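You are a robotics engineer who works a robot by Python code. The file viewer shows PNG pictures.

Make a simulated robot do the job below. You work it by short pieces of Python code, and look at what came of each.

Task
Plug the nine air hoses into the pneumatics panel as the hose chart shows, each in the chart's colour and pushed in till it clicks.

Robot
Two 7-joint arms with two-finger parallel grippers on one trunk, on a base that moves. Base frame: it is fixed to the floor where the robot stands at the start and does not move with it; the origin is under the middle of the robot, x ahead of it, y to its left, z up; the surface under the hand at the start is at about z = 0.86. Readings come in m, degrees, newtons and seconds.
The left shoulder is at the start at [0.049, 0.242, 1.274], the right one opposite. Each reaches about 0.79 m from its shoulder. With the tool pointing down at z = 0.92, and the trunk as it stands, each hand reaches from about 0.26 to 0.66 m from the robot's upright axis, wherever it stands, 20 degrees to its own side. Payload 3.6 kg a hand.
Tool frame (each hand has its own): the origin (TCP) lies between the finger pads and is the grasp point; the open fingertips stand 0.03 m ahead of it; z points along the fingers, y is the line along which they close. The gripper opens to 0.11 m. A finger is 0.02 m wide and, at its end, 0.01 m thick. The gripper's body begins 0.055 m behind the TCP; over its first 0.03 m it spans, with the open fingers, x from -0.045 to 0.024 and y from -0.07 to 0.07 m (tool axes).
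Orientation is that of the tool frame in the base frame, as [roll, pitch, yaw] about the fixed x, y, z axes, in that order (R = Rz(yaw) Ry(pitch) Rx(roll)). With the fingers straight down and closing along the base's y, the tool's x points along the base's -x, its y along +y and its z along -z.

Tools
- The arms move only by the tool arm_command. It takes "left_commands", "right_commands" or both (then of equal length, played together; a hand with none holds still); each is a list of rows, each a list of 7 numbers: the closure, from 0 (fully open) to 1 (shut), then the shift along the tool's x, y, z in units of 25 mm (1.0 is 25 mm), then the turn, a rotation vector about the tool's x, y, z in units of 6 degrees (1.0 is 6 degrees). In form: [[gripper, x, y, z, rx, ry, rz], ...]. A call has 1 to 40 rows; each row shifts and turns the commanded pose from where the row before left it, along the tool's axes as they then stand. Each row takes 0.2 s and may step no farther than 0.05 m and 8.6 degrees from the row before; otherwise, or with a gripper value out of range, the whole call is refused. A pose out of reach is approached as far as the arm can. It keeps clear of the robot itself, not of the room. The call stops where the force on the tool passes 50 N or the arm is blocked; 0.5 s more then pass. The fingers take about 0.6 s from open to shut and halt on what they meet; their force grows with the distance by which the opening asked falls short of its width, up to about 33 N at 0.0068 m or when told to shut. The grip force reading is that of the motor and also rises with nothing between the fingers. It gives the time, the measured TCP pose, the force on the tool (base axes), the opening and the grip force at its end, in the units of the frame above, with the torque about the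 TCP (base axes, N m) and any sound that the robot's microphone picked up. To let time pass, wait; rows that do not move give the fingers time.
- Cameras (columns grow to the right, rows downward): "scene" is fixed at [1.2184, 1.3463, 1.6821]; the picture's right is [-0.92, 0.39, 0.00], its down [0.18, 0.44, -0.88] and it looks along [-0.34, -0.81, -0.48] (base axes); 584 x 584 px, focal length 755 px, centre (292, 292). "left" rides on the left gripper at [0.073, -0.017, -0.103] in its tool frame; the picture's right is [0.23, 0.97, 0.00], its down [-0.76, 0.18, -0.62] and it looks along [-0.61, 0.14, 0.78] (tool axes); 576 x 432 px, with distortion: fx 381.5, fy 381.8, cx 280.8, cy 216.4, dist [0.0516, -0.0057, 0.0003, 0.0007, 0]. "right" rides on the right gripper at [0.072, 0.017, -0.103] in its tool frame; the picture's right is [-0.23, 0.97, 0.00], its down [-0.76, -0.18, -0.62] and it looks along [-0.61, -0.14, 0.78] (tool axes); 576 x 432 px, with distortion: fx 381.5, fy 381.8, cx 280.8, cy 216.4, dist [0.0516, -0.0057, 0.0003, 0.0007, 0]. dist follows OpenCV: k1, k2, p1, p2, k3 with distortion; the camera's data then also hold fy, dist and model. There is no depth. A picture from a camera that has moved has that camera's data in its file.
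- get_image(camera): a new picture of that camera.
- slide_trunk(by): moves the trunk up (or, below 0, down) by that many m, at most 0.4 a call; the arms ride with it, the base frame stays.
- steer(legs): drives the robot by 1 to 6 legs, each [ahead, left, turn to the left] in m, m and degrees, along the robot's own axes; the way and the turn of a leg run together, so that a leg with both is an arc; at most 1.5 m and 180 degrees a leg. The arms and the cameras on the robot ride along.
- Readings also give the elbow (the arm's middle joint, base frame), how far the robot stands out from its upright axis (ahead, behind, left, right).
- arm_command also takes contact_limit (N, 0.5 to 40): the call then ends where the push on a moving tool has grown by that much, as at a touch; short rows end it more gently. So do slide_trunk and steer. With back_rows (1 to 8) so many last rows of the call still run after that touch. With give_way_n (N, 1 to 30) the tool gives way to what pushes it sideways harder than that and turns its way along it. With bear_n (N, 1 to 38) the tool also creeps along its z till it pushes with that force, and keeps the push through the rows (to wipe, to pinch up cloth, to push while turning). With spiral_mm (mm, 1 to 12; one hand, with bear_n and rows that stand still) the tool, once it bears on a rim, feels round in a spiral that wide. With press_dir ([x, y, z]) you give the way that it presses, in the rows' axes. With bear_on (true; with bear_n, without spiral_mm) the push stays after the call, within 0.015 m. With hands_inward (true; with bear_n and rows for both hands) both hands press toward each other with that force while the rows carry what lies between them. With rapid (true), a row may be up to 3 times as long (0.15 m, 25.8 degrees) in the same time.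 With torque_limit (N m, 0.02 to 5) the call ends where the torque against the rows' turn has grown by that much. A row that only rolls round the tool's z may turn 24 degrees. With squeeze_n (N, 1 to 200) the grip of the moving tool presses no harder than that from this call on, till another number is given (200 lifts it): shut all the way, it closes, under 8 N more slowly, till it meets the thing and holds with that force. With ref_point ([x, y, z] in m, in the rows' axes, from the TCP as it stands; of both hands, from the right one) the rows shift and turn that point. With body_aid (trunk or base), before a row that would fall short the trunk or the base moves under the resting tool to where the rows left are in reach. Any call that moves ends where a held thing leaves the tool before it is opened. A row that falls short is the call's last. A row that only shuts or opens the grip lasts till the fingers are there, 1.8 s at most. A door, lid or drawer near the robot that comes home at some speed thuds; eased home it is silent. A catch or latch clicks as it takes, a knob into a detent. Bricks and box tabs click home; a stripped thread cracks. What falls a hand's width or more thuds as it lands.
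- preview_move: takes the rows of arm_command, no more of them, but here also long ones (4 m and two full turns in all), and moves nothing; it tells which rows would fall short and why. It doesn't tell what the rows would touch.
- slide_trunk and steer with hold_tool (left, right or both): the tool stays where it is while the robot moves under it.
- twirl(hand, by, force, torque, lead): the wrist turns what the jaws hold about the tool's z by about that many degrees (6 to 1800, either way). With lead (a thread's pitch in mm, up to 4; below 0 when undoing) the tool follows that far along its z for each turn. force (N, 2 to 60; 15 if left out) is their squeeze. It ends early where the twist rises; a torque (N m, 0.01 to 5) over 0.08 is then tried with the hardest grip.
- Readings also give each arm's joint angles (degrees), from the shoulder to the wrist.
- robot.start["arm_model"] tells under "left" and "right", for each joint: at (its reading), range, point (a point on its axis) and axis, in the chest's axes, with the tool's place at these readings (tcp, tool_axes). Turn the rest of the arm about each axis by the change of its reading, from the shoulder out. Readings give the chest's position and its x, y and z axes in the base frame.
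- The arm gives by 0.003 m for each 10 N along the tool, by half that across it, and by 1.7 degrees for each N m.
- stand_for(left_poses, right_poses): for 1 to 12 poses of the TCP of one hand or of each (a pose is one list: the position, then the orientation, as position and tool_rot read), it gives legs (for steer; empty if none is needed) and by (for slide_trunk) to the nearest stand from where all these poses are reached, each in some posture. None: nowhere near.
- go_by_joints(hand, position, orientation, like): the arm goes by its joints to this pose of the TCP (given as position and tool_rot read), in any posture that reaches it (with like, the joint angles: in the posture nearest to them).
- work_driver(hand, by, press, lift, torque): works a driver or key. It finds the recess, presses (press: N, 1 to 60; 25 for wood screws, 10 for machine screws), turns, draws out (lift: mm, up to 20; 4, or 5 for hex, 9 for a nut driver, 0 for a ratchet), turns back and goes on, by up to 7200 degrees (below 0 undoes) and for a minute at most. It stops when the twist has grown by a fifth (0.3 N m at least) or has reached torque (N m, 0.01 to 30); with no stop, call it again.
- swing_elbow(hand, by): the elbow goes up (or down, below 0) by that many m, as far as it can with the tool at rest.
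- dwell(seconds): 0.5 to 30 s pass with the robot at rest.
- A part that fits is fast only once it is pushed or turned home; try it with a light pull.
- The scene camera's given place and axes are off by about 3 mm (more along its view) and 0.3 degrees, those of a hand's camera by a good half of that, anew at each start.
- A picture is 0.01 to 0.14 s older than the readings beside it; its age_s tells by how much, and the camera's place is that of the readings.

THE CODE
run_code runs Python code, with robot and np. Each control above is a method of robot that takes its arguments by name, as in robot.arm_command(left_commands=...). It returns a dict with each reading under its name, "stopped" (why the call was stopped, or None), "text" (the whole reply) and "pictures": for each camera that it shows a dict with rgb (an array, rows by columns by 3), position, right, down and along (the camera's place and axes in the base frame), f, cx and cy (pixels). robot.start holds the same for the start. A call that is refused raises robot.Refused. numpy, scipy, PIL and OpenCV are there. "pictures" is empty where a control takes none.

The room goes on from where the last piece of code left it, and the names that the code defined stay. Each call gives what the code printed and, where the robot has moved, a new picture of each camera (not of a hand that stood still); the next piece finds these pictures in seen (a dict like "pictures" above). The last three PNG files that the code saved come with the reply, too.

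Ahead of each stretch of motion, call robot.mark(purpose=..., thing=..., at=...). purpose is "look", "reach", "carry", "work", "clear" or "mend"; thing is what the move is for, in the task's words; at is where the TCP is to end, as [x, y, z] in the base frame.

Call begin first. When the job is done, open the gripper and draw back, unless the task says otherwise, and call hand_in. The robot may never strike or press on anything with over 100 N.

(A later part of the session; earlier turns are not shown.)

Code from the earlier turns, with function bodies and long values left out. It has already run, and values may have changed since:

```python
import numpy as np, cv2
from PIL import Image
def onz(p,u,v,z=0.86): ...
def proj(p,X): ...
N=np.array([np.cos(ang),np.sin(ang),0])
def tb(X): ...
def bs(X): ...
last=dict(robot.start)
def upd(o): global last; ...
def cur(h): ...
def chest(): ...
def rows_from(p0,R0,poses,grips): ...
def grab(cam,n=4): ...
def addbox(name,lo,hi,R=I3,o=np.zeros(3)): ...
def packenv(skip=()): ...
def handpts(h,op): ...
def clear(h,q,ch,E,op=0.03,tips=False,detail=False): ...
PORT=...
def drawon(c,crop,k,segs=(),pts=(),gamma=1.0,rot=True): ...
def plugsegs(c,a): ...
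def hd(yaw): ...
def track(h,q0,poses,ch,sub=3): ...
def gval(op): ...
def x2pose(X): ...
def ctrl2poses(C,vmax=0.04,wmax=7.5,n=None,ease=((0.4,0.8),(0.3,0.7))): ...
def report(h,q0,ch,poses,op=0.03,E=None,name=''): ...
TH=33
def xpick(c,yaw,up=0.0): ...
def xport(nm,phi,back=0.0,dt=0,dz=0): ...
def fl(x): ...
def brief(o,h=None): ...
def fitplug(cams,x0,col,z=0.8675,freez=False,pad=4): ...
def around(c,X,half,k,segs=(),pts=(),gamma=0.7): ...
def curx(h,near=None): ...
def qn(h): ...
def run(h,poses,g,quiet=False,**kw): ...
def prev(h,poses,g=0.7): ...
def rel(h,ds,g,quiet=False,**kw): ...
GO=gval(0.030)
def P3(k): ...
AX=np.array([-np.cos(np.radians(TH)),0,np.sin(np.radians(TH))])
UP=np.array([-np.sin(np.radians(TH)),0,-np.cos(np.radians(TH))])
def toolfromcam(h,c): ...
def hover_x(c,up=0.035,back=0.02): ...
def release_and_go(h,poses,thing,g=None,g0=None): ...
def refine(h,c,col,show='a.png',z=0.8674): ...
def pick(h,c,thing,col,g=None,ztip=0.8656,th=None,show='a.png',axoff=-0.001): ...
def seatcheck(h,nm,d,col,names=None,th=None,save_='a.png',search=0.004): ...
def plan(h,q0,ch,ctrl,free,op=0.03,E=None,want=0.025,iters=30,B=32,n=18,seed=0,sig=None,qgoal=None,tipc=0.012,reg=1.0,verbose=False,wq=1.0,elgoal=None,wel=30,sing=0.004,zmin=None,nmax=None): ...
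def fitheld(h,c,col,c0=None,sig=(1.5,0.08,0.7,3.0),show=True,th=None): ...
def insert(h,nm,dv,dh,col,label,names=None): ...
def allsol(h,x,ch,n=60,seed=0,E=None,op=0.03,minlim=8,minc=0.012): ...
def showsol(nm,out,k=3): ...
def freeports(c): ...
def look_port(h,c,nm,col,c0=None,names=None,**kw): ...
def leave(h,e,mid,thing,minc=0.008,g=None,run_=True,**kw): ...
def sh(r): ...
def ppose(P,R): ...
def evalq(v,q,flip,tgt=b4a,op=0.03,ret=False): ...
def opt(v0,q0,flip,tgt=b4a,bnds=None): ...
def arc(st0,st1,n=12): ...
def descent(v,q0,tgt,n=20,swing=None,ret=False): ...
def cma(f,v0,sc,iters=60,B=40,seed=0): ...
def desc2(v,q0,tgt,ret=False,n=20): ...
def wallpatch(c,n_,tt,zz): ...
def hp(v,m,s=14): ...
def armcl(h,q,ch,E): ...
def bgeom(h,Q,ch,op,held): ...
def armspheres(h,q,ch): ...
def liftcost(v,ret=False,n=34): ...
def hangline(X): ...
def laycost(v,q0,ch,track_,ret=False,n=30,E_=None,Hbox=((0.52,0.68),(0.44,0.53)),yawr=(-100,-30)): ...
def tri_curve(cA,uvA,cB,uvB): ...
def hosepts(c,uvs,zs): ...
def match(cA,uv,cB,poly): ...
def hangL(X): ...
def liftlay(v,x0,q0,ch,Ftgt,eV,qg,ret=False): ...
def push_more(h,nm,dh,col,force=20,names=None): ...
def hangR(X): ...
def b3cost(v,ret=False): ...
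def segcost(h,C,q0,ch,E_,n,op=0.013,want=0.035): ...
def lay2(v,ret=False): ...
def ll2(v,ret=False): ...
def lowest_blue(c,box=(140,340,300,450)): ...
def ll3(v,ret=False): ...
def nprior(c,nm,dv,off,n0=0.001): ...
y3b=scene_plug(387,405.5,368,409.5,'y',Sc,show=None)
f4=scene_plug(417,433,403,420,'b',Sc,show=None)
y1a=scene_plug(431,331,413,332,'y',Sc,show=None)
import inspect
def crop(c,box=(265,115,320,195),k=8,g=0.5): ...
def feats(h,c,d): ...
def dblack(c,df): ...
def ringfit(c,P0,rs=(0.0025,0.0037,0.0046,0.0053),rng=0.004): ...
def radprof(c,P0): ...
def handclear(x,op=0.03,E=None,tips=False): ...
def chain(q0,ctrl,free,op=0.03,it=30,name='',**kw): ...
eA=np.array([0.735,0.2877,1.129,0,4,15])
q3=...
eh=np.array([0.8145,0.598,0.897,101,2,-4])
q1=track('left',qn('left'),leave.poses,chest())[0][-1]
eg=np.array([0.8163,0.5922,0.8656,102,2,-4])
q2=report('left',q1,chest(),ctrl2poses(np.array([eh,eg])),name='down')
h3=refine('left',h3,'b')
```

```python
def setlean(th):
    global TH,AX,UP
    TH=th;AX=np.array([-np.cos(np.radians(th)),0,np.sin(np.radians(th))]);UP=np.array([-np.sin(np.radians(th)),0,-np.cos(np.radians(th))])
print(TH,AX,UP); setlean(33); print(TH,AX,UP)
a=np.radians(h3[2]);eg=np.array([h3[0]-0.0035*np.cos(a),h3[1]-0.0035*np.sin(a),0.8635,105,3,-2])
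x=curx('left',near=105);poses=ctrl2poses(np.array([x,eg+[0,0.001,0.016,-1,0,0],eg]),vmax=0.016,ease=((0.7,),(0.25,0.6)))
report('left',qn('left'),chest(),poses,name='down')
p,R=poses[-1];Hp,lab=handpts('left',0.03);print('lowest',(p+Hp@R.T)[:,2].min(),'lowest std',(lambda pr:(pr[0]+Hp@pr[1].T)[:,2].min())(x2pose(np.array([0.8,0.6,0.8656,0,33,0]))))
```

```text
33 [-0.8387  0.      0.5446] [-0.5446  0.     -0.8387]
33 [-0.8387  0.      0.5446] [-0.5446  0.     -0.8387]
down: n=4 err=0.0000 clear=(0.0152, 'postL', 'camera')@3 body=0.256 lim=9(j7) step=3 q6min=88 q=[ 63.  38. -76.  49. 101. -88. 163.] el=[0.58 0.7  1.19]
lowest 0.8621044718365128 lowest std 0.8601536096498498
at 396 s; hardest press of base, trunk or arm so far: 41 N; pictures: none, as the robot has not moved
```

```python
eg[2]=0.8628;poses=ctrl2poses(np.array([x,eg+[0,0.001,0.016,-1,0,0],eg]),vmax=0.016,ease=((0.7,),(0.25,0.6)))
robot.mark(purpose='reach',thing='blue air hose plug (V1A hose)',at=fl(poses[-1][0]))
rows=rows_from(*cur('left'),poses,[GO]*len(poses))+[[GO,0,0,0,0,0,0],[1,0,0,0,0,0,0]]
o=upd(robot.arm_command(left_commands=rows));brief(o,'left')
setlean(3)
Lc=grab('left',3);d,cc,a_,rms,im=fitheld('left',Lc,'b',c0=[3.5,0.8,2.8,0]);print('held',d.round(2),rms,tb(cc),tb(a_));Image.fromarray(im).save('a.png')
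```

```text
left x [  0.8155   0.5948   0.8617 104.586    2.9013  -1.6978] F [0.4 0.7 0.9] op 0.0127 grip 32.7 q [62.4, 38.4, -75.9, 49.0, 100.0, -87.3, 162.4]
t 397.6 stopped: None stand [  0.178   0.421 -21.8  ] chest z 1.3165
  >> hardest press of base, trunk or arm so far: 41 N
  >> stops so far: 1
held [6.47 0.75 2.47 0.61] 0.6452774289746273 [0.8123 0.6005 0.8655] [-0.2514  0.9678  0.0093]
at 398 s; hardest press of base, trunk or arm so far: 41 N; pictures: scene, left, a.png
```

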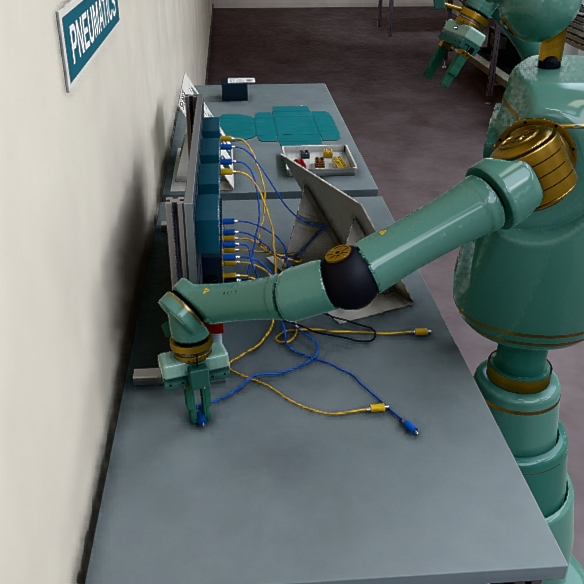

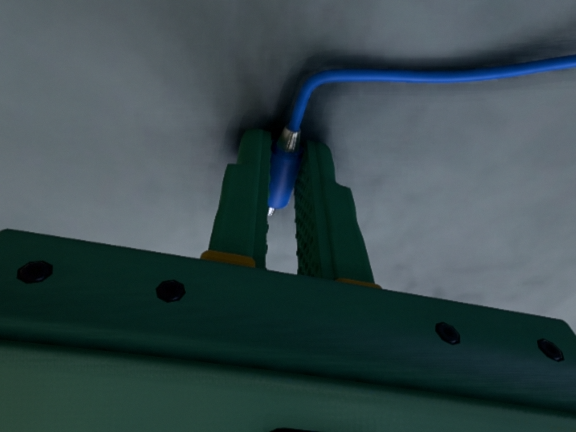

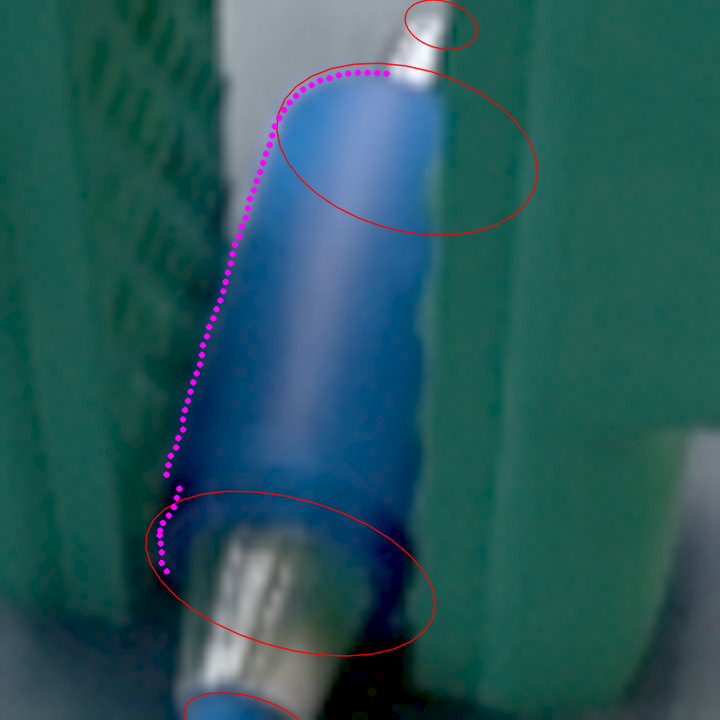

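```python
def camat(x,c,h='left'):
    p,R=toolfromcam(h,c);p2,R2=x2pose(np.array(x,float));T=R2@R.T;c2=dict(c)
    c2['position']=p2+T@(np.array(c['position'])-p)
    for k in('right','down','along'): c2[k]=T@np.array(c[k])
    return c2
for dt,dz,n_ in((0.03,0,0.732),(0.038,0.008,0.732),(0.04,0.005,0.735),(0.035,0.015,0.735)):
    x=[n_,PORT['LIFTA'][0]+dt,1.127+dz,0,3,15];c2=camat(x,Lc);print(dt,dz,n_,proj(c2,np.array([bs(P3(k)) for k in('LIFTA','LIFTB','GATEB')])).round(0).tolist())
eA=np.array([0.730,PORT['LIFTA'][0]+0.038,1.134,0,3,15])
x0=curx('left',near=105)
C=plan('left',qn('left'),chest(),[x0+[-0.004,0.006,0.04,-2,0,0],[0.745,0.60,0.99,72,3,3],[0.65,0.46,1.09,28,5,12],eA+[-0.025,0.035,0.0,3,0,0],eA],[1,2],op=0.013,want=0.02,sig=[0.015,0.02,0.02,8,4,5],nmax=0.80)
poses=ctrl2poses(C,vmax=0.035,wmax=7);print(C.round(3));q3=report('left',qn('left'),chest(),poses,op=0.013,name='LIFTA');print(prev('left',poses,1))
qs,er=track('left',qn('left'),poses,chest());print([(i,)+clear('left',q,chest(),packenv(),0.013,detail=True) for i,q in enumerate(qs)])
report('left',q3,chest(),ctrl2poses(np.array([eA,[0.755,0.2577,1.127,0,3,15]])),op=0.013,name='in')
```

```text
0.03 0 0.732 [[197.0, 214.0], [67.0, 166.0], [423.0, 298.0]]
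0.038 0.008 0.732 [[188.0, 198.0], [63.0, 153.0], [406.0, 278.0]]
0.04 0.005 0.735 [[182.0, 196.0], [54.0, 149.0], [405.0, 277.0]]
0.035 0.015 0.735 [[201.0, 188.0], [78.0, 143.0], [415.0, 266.0]]
[[  0.815   0.595   0.863 104.693   2.91   -1.592]
 [  0.811   0.601   0.902 102.586   2.901  -1.698]
 [  0.764   0.622   0.971  62.221  -2.78   -3.183]
 [  0.654   0.459   1.088  31.536   3.846  11.377]
 [  0.705   0.331   1.134   3.      3.     15.   ]
 [  0.73    0.296   1.134   0.      3.     15.   ]]
LIFTA: n=19 err=0.0000 clear=(0.0159, 'postL', 'camera')@0 body=0.205 lim=9(j7) step=8 q6min=89 q=[  82.   23.  -66.   80.  113. -112.  111.] el=[0.61 0.61 1.27]
True
[(0, 0.0159, 'postL', 'camera'), (1, 0.0188, 'postL', 'camera'), (2, 0.021, 'plate', 'camera'), (3, 0.0194, 'plate', 'camera'), (4, 0.0264, 'plate', 'camera'), (5, 0.0391, 'cyls', 'camera'), (6, 0.0442, 'cyls', 'camera'), (7, 0.0526, 'plate', 'rail'), (8, 0.049, 'cyls', 'rail'), (9, 0.0438, 'cyls', 'rail'), (10, 0.0352, 'cyls', 'rail'), (11, 0.0415, 'cyls', 'rail'), (12, 0.0485, 'cyls', 'motor'), (13, 0.0487, 'cyls', 'motor'), (14, 0.0486, 'cyls', 'motor'), (15, 0.0459, 'cyls', 'motor'), (16, 0.04, 'cyls', 'motor'), (17, 0.0378, 'cyls', 'rail'), (18, 0.0326, 'cyls', 'finger')]
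in: n=3 err=0.0000 clear=(0.0076, 'cyls', 'finger')@2 body=0.209 lim=37(j2) step=8 q6min=110 q=[  83.   14.  -65.   64.  109. -110.  103.] el=[0.61 0.56 1.27]
at 398 s; hardest press of base, trunk or arm so far: 41 N; pictures: scene
```

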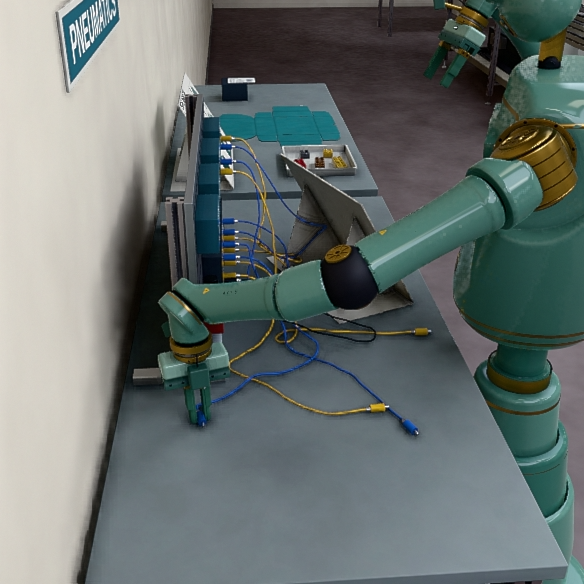

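```python
ins=ctrl2poses(np.array([eA,[0.758,0.2577,1.127,0,3,15]]))
if prev('left',poses+ins,1):
    robot.mark(purpose='carry',thing='blue air hose plug to LIFT A',at=fl(poses[-1][0]))
    o=run('left',poses,1)
    Lc=grab('left',4);r=look_port('left',Lc,'LIFTA','b',[6.2,0.8,2.8,0.5])
```

```text
left x [ 0.7292  0.2929  1.1344  0.091   3.1071 15.0788] F [ 0.5 -0.  -0.2] op 0.0127 grip 33.4 q [82.8, 23.1, -67.1, 79.6, 113.7, -111.0, 111.1]
t 401.9 stopped: None stand [  0.177   0.421 -21.8  ] chest z 1.3165
  >> hardest press of base, trunk or arm so far: 41 N
  >> stops so far: 1
{'GATEB': (9.0, 0.87, [0.7, -1.6]), 'LIFTA': (9.6, 1.0, [0.8, -2.0]), 'LIFTB': (7.6, 1.0, [-0.6, -2.3])}
off [-0.782   0.6175 -1.1501] res 0.96 held [ 6.72  0.77  2.23 -0.15] 0.63 axis [1.     0.0026 0.0009] nose->port mm [ 15.63 -37.16  -7.92]
at 402 s; hardest press of base, trunk or arm so far: 41 N; pictures: scene, left, a.png
```

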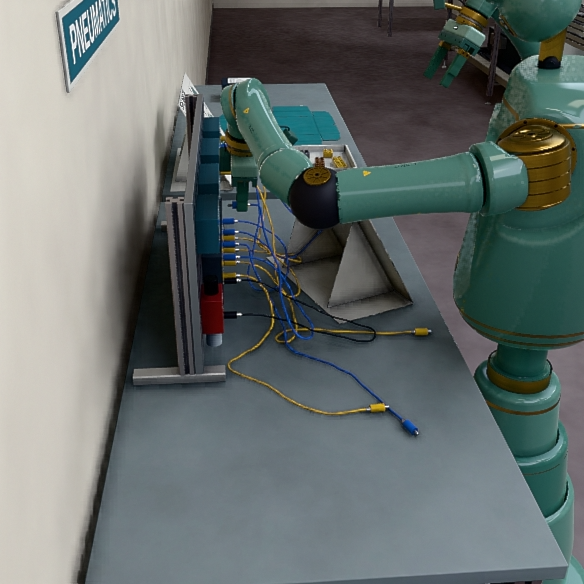

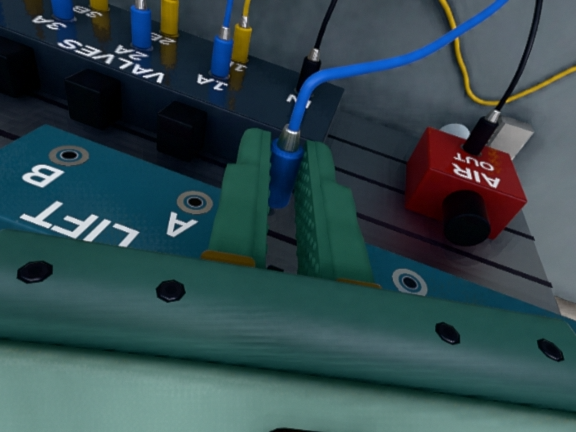

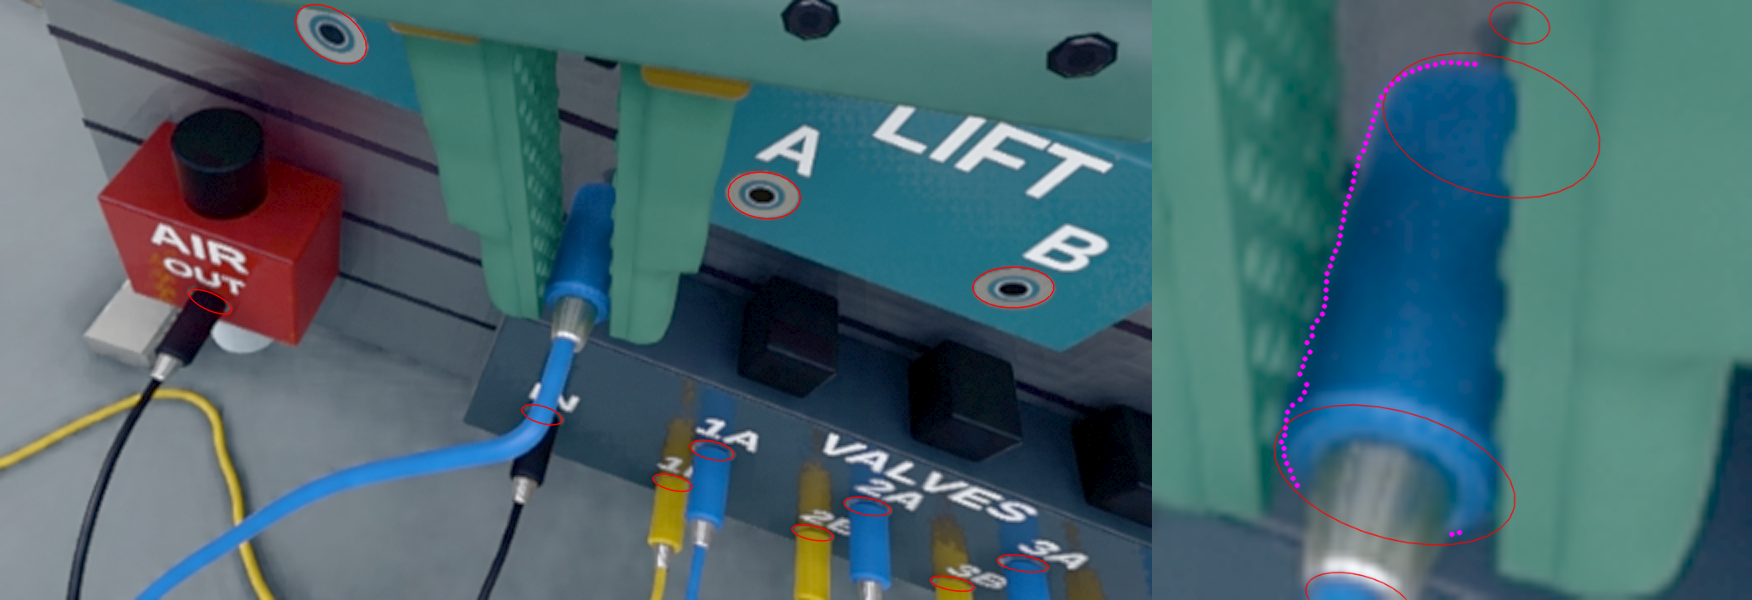

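```python
dv,dh,off=r
ok=insert('left','LIFTA',dv,dh,'b','blue air hose plug into LIFT A');print(ok)
```

```text
left x [ 0.7437  0.2575  1.1286  0.0179  3.0035 15.0802] F [-1.3 -2.5  0.9] op 0.0127 grip 33.0 q [83.5, 15.3, -66.8, 67.4, 110.3, -109.0, 105.5]
t 403.5 stopped: None stand [  0.177   0.421 -21.8  ] chest z 1.3165
  >> hardest press of base, trunk or arm so far: 41 N
  >> stops so far: 1
left x [ 0.7495  0.2563  1.1289 -0.0518  2.4869 15.1863] F [-11.    0.6  -0.4] op 0.0127 grip 33.5 q [83.9, 14.3, -66.5, 64.4, 110.7, -109.2, 103.6]
t 404.9 stopped: None stand [  0.177   0.421 -21.8  ] chest z 1.3165
  >> hardest press of base, trunk or arm so far: 41 N
  >> stops so far: 1
{'GATEB': (11.6, 1.0), 'LIFTB': (9.1, 1.0), 'V2A': (1.8, 0.59), 'V3A': (1.0, 0.55)} off [-2.  -2.2  2.9] nose->port mm [-4.86 -2.64  1.14] axis [ 1.    -0.003 -0.009]
False
at 405 s; hardest press of base, trunk or arm so far: 41 N; pictures: scene, left, a.png
```

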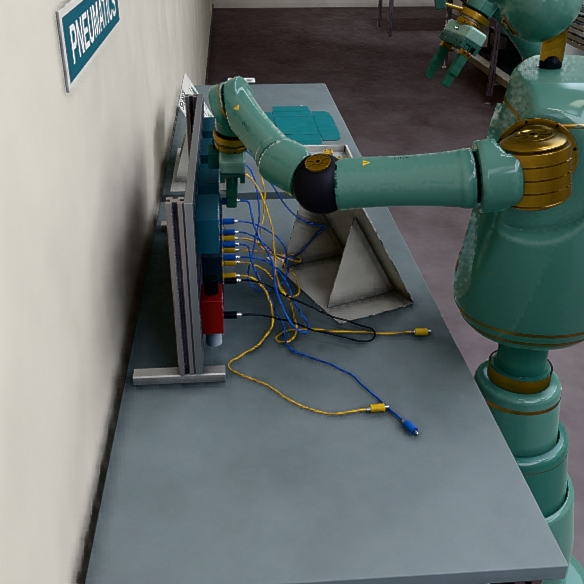

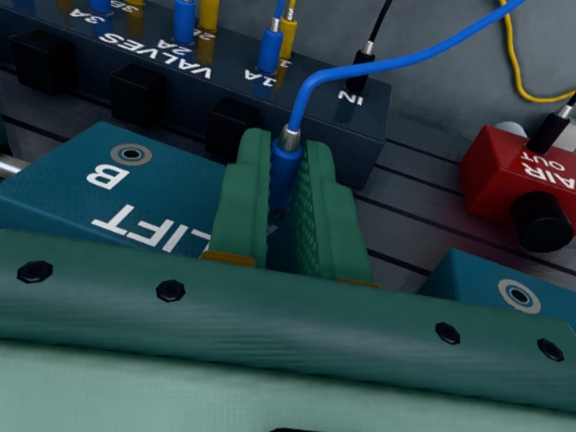

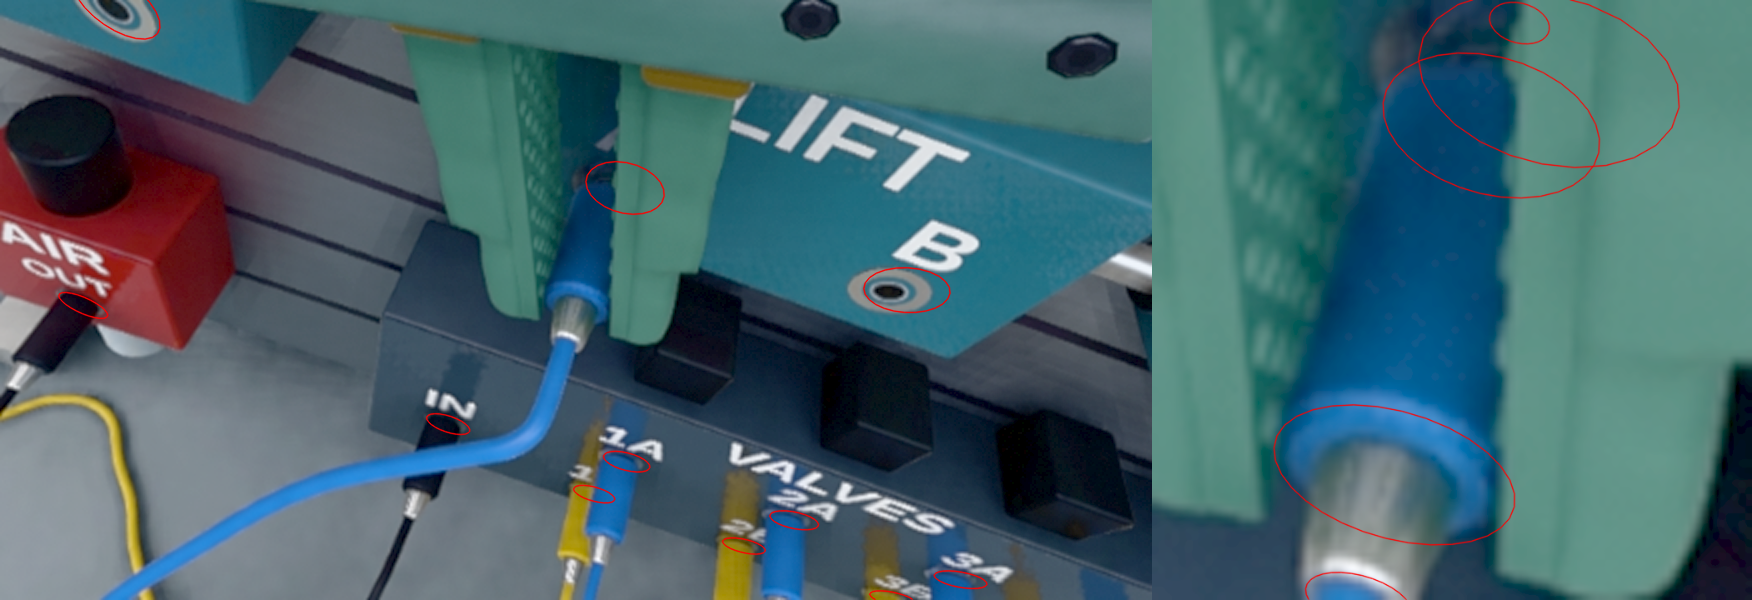

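```python
print(seatcheck('left','LIFTA',dh,'b',names=['GATEB','LIFTB'],save_=None))
robot.mark(purpose='work',thing='blue air hose plug into LIFT A',at=fl(cur('left')[0]+N*0.004))
ok=push_more('left','LIFTA',dh,'b',20,names=['GATEB','LIFTB']);print(ok)
```

```text
{'GATEB': (12.3, 1.0), 'LIFTB': (9.6, 1.0)} off [-1.  -0.2 -0.1] nose->port mm [-3.84 -0.65 -1.89] axis [ 1.    -0.003 -0.009]
[-0.0038 -0.0006 -0.0019]
left x [ 0.7516  0.2564  1.1286  0.1375  2.174  14.9897] F [-17.7   1.4  -0.9] op 0.0127 grip 33.0 q [84.1, 13.5, -66.2, 61.8, 110.7, -109.2, 101.9]
t 406.2 stopped: None stand [  0.177   0.421 -21.8  ] chest z 1.3167
  >> heard: snap
  >> hardest press of base, trunk or arm so far: 41 N
  >> stops so far: 1
left x [ 0.7518  0.2562  1.1284  0.0291  2.9041 15.3812] F [-0.  -4.4  2.1] op 0.0127 grip 33.3 q [83.8, 14.5, -66.3, 64.5, 110.1, -108.8, 103.3]
t 407.1 stopped: None stand [  0.178   0.421 -21.8  ] chest z 1.3164
  >> hardest press of base, trunk or arm so far: 41 N
  >> stops so far: 1
{'GATEB': (12.6, 1.0), 'LIFTB': (9.1, 1.0)} off [-1.1 -1.2 -0.3] nose->port mm [-8.39 -0.69 -1.88] axis [ 1.    -0.    -0.003]
True
at 407 s; hardest press of base, trunk or arm so far: 41 N; pictures: scene, left, a.png
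```

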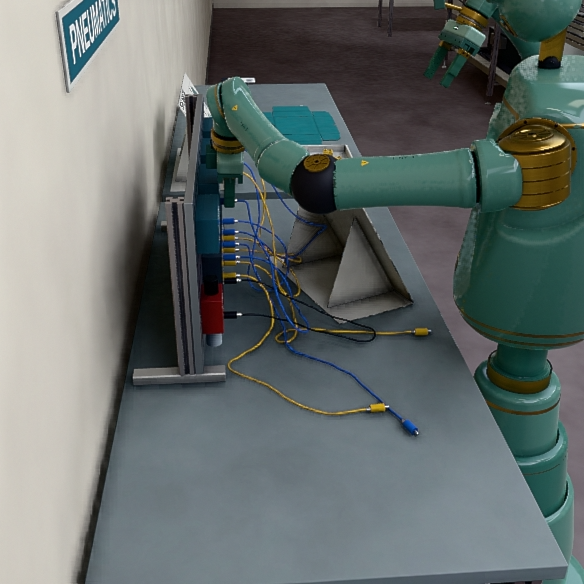

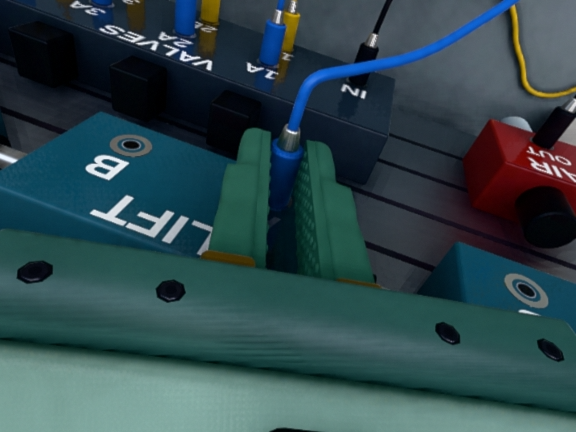

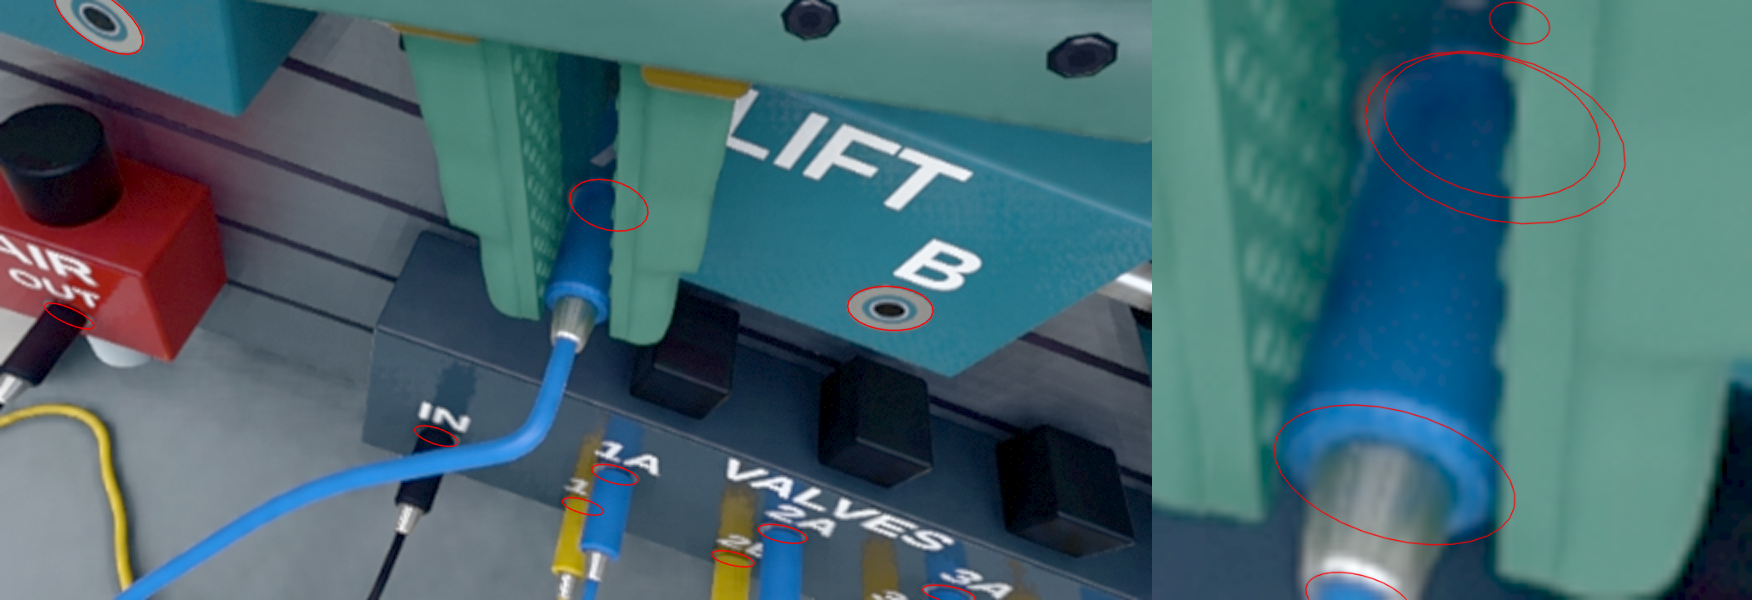

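```python
robot.mark(purpose='work',thing='blue air hose plug in LIFT A (light test pull)',at=fl(cur('left')[0]-N*0.001))
o=rel('left',[[-0.00125,-0.0005,0.0002]]*2,1)
def tug(h):
    f0=-tb(last[h+'_contact_force'])[0];dn=np.clip((f0+2.5)/(1850 if f0<13 else 1550),0.002,0.0125)
    return rel(h,[[-dn/3,0,0]]*3,1)
setlean(33)
Sc=grab('scene',4)
y3b=fitplug([Sc],y3b[:3],'y');f4=fitplug([Sc],f4[:3],'b');y1a=fitplug([Sc],y1a[:3],'y');print(y3b,f4,y1a)
sg=sum([plugsegs(bs([x[0],x[1],x[3]]),hd(x[2])) for x in(y3b,f4,y1a)],[])
Image.fromarray(drawon(Sc,(200,200,460,460),5,sg)).save('a.png')
```

```text
left x [ 0.7518  0.2562  1.1284  0.2582  3.2121 15.1772] F [ 5.3 -2.5  1.3] op 0.0127 grip 32.9 q [83.8, 14.5, -66.5, 64.9, 109.9, -108.8, 103.9]
t 407.7 stopped: None stand [  0.178   0.421 -21.8  ] chest z 1.3169
  >> hardest press of base, trunk or arm so far: 41 N
  >> stops so far: 1
[  0.505    0.596  185.9157   0.8675] [  0.4597   0.6515 110.7732   0.8675] [  0.369    0.3483 179.6191   0.8675]
at 408 s; hardest press of base, trunk or arm so far: 41 N; pictures: scene, a.png
```

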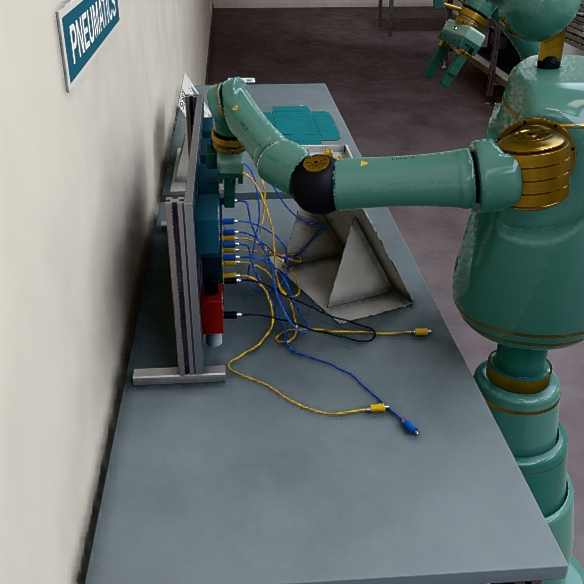

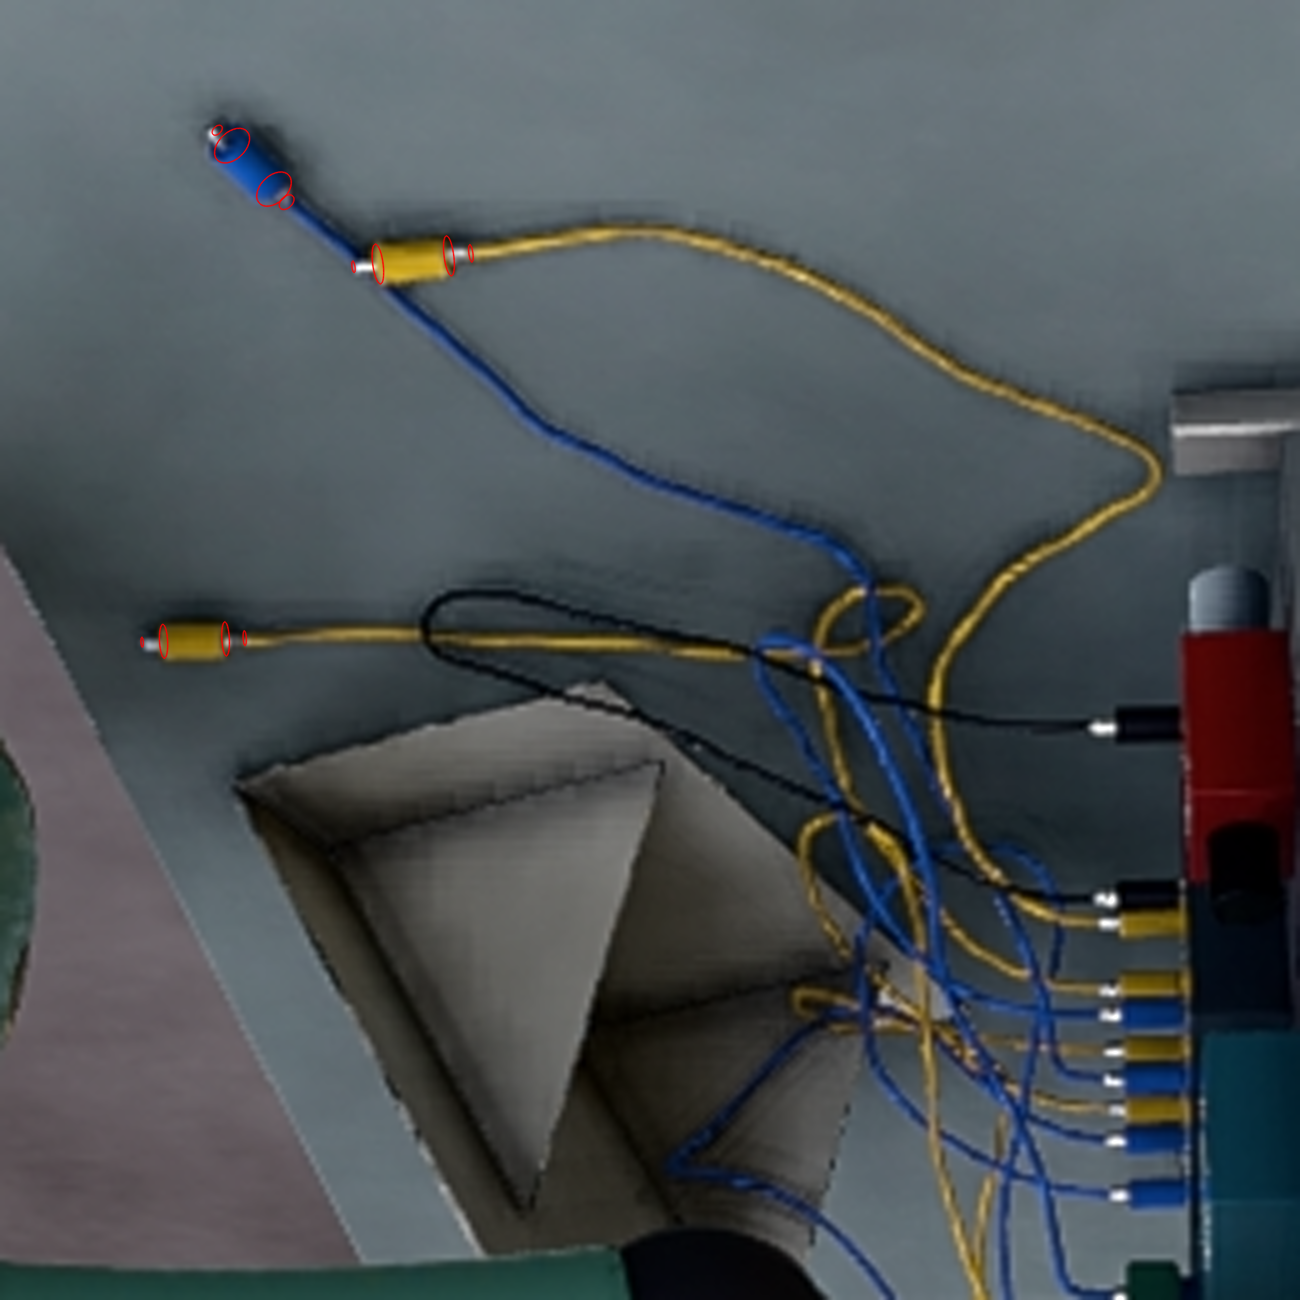

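```python
addbox_src=inspect.getsource(addbox);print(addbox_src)
cy=y3b.copy();cy[2]=-172
ok=leave('left',hover_x(cy),[[0.68,0.36,1.15,-30,5,15],[0.58,0.52,1.06,-100,15,5]],'y',app=np.array([0.012,-0.01,0.035,8,0,0]),run_=False,it=40)
q1=track('left',qn('left'),leave.poses,chest())[0][-1]
q2=report('left',q1,chest(),ctrl2poses(np.array([hover_x(cy),xpick(cy,cy[2])])),name='down')
e=xport('LIFTB',20,0.027,0.03,0)
q3,ps=chain(q2,[xpick(cy,cy[2],0.04),[0.56,0.54,1.05,-110,22,5],[0.64,0.38,1.17,-35,25,15],e+[-0.02,0.04,0.02,0,0,0],e],[1,2],op=0.013,name='LIFTB',it=40)
q4=report('left',q3,chest(),ctrl2poses(np.array([e,xport('LIFTB',20)])),op=0.013,name='in')
for yw in(115,-245): showsol('f4',allsol('left',xpick(f4,yw),chest(),n=80,minlim=3),4);break
```

```text
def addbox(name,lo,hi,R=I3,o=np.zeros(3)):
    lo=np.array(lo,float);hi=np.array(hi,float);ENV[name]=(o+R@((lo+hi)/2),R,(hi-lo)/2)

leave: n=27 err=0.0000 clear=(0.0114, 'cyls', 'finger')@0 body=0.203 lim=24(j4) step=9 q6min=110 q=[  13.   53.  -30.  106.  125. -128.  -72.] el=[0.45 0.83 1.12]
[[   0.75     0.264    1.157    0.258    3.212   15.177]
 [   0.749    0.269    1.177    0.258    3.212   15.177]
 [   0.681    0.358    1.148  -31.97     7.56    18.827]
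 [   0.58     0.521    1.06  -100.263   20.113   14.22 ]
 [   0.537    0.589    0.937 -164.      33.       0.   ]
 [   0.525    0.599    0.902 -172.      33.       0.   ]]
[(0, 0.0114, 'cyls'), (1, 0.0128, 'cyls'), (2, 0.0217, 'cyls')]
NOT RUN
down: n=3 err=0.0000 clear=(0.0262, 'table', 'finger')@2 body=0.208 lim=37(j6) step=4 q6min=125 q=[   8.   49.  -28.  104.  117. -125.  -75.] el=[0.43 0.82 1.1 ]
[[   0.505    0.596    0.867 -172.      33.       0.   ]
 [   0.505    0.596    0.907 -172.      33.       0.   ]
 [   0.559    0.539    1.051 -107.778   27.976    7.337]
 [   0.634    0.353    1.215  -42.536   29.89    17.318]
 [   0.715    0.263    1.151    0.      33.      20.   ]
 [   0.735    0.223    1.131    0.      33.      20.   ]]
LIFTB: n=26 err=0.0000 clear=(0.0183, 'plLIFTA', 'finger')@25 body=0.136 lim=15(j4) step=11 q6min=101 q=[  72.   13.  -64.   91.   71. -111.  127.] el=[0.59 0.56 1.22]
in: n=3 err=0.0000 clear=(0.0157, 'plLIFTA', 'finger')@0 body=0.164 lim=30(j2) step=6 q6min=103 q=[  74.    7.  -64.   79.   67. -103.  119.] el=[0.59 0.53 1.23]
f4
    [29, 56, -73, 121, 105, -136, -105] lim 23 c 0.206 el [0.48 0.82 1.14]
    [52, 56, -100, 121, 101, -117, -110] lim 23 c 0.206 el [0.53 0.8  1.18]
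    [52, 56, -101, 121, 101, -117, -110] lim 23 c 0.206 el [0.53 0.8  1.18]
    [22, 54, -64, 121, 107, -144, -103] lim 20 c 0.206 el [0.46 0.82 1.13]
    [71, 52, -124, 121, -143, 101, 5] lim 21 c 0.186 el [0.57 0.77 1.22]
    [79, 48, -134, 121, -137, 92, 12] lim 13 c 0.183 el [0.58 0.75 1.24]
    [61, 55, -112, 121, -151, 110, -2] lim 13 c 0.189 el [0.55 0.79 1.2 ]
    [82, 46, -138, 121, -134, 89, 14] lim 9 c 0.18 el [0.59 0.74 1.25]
at 408 s; hardest press of base, trunk or arm so far: 41 N; pictures: none, as the robot has not moved
```

```python
allp=leave.poses+ctrl2poses(np.array([hover_x(cy),xpick(cy,cy[2])]))
print(len(allp),prev('left',allp))
allp2=allp[1::2]+[allp[-1]]+ps[1::2]+[ps[-1]]+ctrl2poses(np.array([e,xport('LIFTB',20)]))[-1:];print(len(allp2),prev('left',allp2,0.75))
qs,_=track('left',qn('left'),leave.poses,chest());print(qs.round(0)[::2])
```

```text
30 True
31 True
[[  85.   15.  -66.   66.  111. -110.  105.]
 [  86.   20.  -66.   73.  117. -114.  106.]
 [  81.   29.  -63.   88.  120. -115.   96.]
 [  75.   37.  -59.   99.  123. -115.   84.]
 [  69.   43.  -55.  107.  125. -115.   70.]
 [  61.   49.  -50.  113.  127. -115.   54.]
 [  53.   54.  -45.  117.  128. -115.   37.]
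 [  44.   58.  -40.  119.  128. -114.   19.]
 [  36.   60.  -35.  120.  128. -113.    1.]
 [  28.   61.  -31.  119.  128. -114.  -18.]
 [  21.   61.  -29.  117.  128. -116.  -35.]
 [  17.   59.  -28.  113.  128. -120.  -51.]
 [  15.   55.  -29.  109.  128. -125.  -65.]
 [  13.   53.  -30.  106.  125. -128.  -72.]]
at 408 s; hardest press of base, trunk or arm so far: 41 N; pictures: scene
```

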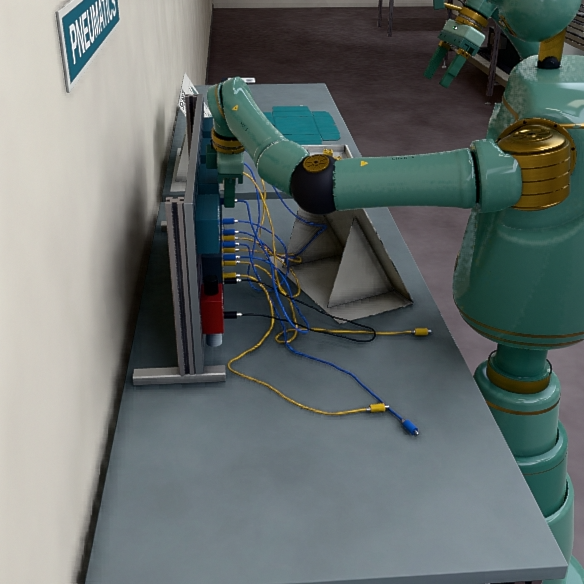

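```python
G23=gval(0.023)
ok=leave('left',hover_x(cy),[[0.68,0.35,1.16,-30,7,16],[0.58,0.52,1.06,-100,20,10]],'yellow air hose plug (V1B hose)',app=np.array([0.012,-0.01,0.035,8,0,0]),it=30,retreat=0.022,ext=0.008,g=G23,want=0.015)
if ok: y3b=refine('left',cy,'y')
```

```text
leave: n=26 err=0.0000 clear=(0.0112, 'cyls', 'finger')@0 body=0.205 lim=25(j4) step=10 q6min=110 q=[  14.   53.  -31.  106.  125. -127.  -72.] el=[0.45 0.83 1.13]
[[   0.751    0.262    1.15     0.258    3.212   15.177]
 [   0.75     0.264    1.157    0.258    3.212   15.177]
 [   0.68     0.349    1.158  -30.759    8.267   19.733]
 [   0.58     0.518    1.058  -99.152   23.519   16.854]
 [   0.537    0.589    0.937 -164.      33.       0.   ]
 [   0.525    0.599    0.902 -172.      33.       0.   ]]
[(0, 0.0112, 'cyls'), (1, 0.0122, 'cyls'), (2, 0.0212, 'cyls')]
left x [   0.522     0.599     0.9036 -172.0546   33.1       0.0838] F [ 0.3 -0.6 -0.4] op 0.0229 grip 0.2 q [13.7, 53.2, -30.4, 106.6, 125.6, -128.1, -70.8]
t 414.9 stopped: None stand [  0.178   0.421 -21.8  ] chest z 1.3169
  >> hardest press of base, trunk or arm so far: 41 N
  >> stops so far: 1
plug [   0.4987    0.5908 -174.4165    0.8674] was [   0.505     0.596  -172.        0.8675]
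at 415 s; hardest press of base, trunk or arm so far: 41 N; pictures: scene, left, a.png
```

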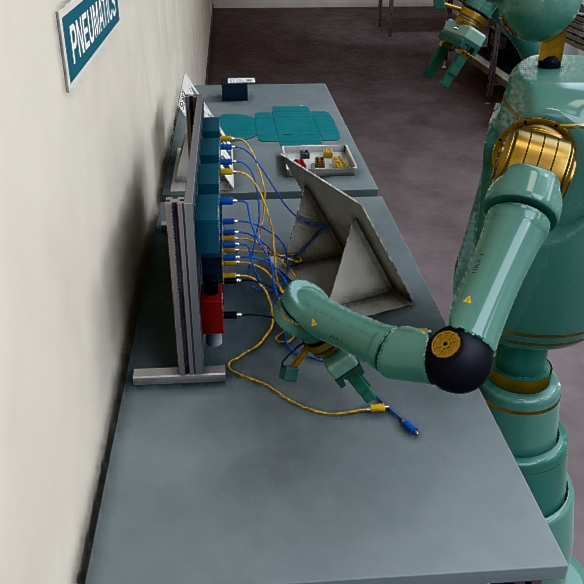

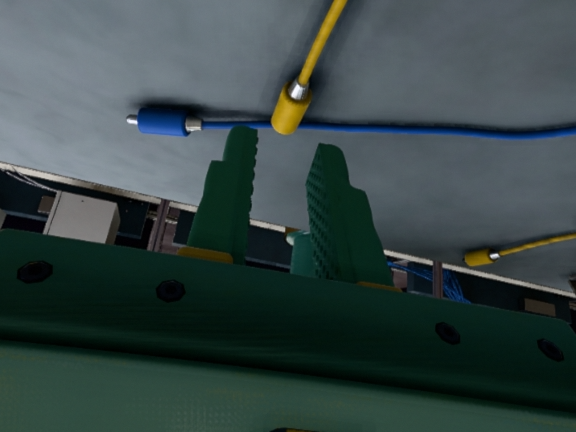

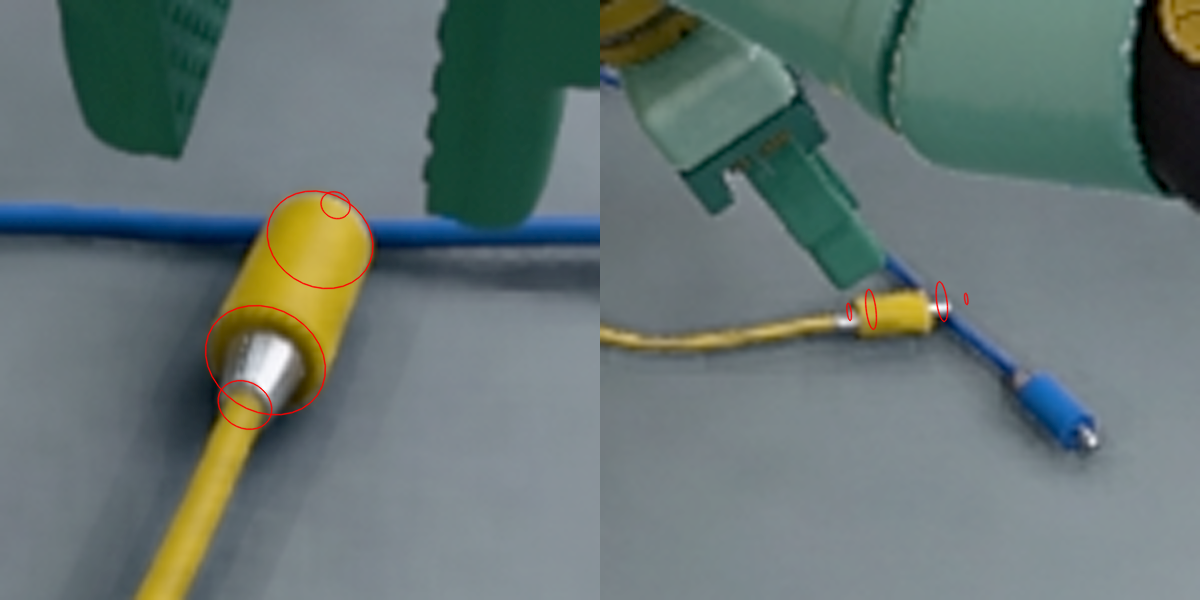

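```python
Lc=grab('left',4);Sc=grab('scene',4)
f4h=fitplug([Lc],f4[:3]+[-0.004,-0.004,5],'b');print('f4 hand',f4h,'scene',fitplug([Sc],f4[:3],'b'))
print('f4 freez',fitplug([Lc],f4h[:3],'b',freez=True))
print('y freez',fitplug([Lc],y3b[:3],'y',freez=True),'both',fitplug([Lc,Sc],y3b[:3]+[0.003,0.002,0],'y',freez=True,z=0.869))
# hand outline in the scene picture
p,R=cur('left');fo=[[p+R@np.array([x,sy*y,0.03]) for x,y in((-.01,.0115),(.01,.0115),(.01,.0215),(-.01,.0215),(-.01,.0115))] for sy in(1,-1)]
fo+=[[p+R@np.array([x,sy*0.0115,z]) for z in(0.03,-0.03)] for sy in(1,-1) for x in(-.01,.01)]
Image.fromarray(np.hstack([around(Sc,p,40,8,fo),cv2.resize(around(Lc,bs([f4h[0],f4h[1],f4h[3]]),60,6,plugsegs(bs([f4h[0],f4h[1],f4h[3]]),hd(f4h[2]))),(640,640))])).save('a.png')
# blue hose on the table seen by the hand
print([tb(onz(Lc,u,v,0.8624)).round(4)[:2].tolist() for u,v in((215,126),(265,125),(310,127),(350,128),(400,130))])
print([tb(onz(Sc,u,v,0.8624)).round(4)[:2].tolist() for u,v in((400,419),(390,410),(382,402))])
```

```text
f4 hand [  0.4541   0.6473 115.2569   0.8675] scene [  0.4595   0.6523 112.4234   0.8675]
f4 freez [  0.4541   0.6473 115.2584   0.8675]
y freez [   0.497     0.5903 -174.4907    0.8662] both [   0.4971    0.5903 -174.4936    0.8662]
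[[0.4546, 0.621], [0.4706, 0.5958], [0.4814, 0.5734], [0.4912, 0.5545], [0.5022, 0.5316]]
[[0.4692, 0.625], [0.4816, 0.5984], [0.4914, 0.574]]
at 415 s; hardest press of base, trunk or arm so far: 41 N; pictures: a.png
```

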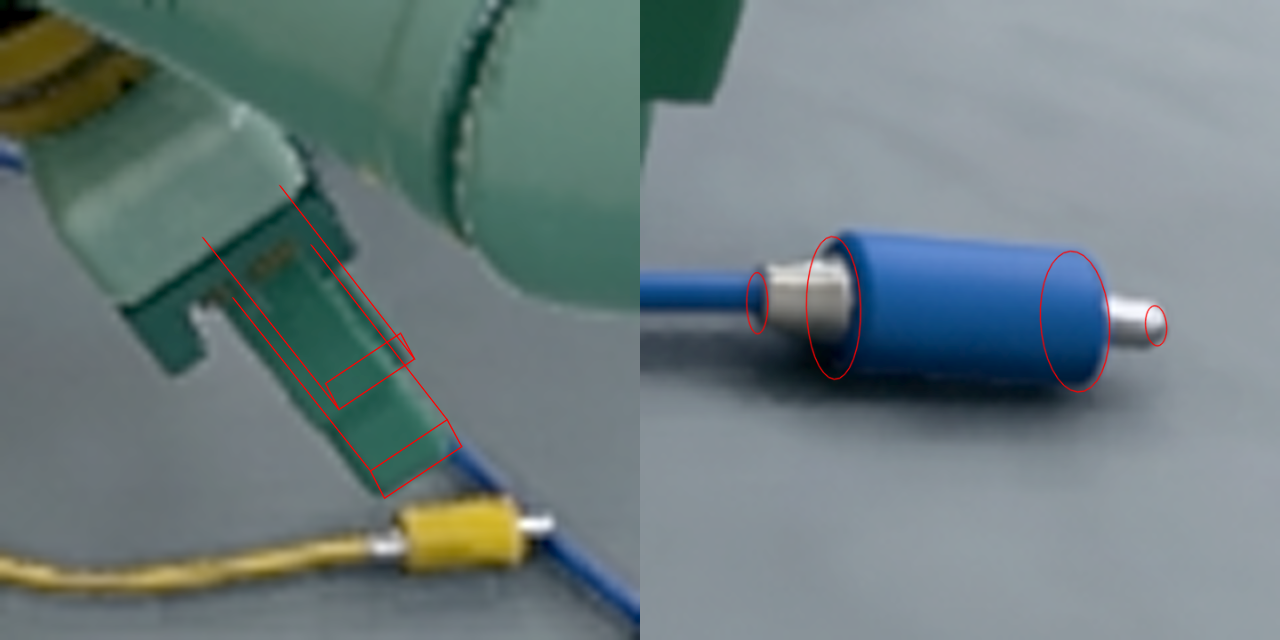

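```python
y3b=np.array([0.5005,0.5912,-174.4,0.8674])
d=pick('left',y3b,'yellow air hose plug (V1B hose)','y',g=G23,axoff=-0.0015,ztip=0.866)
```

```text
left x [   0.5017    0.5913    0.8673 -174.2643   33.2004    0.251 ] F [ 0.2 -0.   0.1] op 0.0127 grip 32.9 q [10.3, 48.5, -31.2, 104.6, 117.9, -126.3, -74.8]
t 416.6 stopped: None stand [  0.178   0.421 -21.8  ] chest z 1.3169
  >> hardest press of base, trunk or arm so far: 41 N
  >> stops so far: 1
held [-0.97  0.79 -1.18 -1.01] 0.26049724250697903
at 417 s; hardest press of base, trunk or arm so far: 41 N; pictures: scene, left, a.png
```

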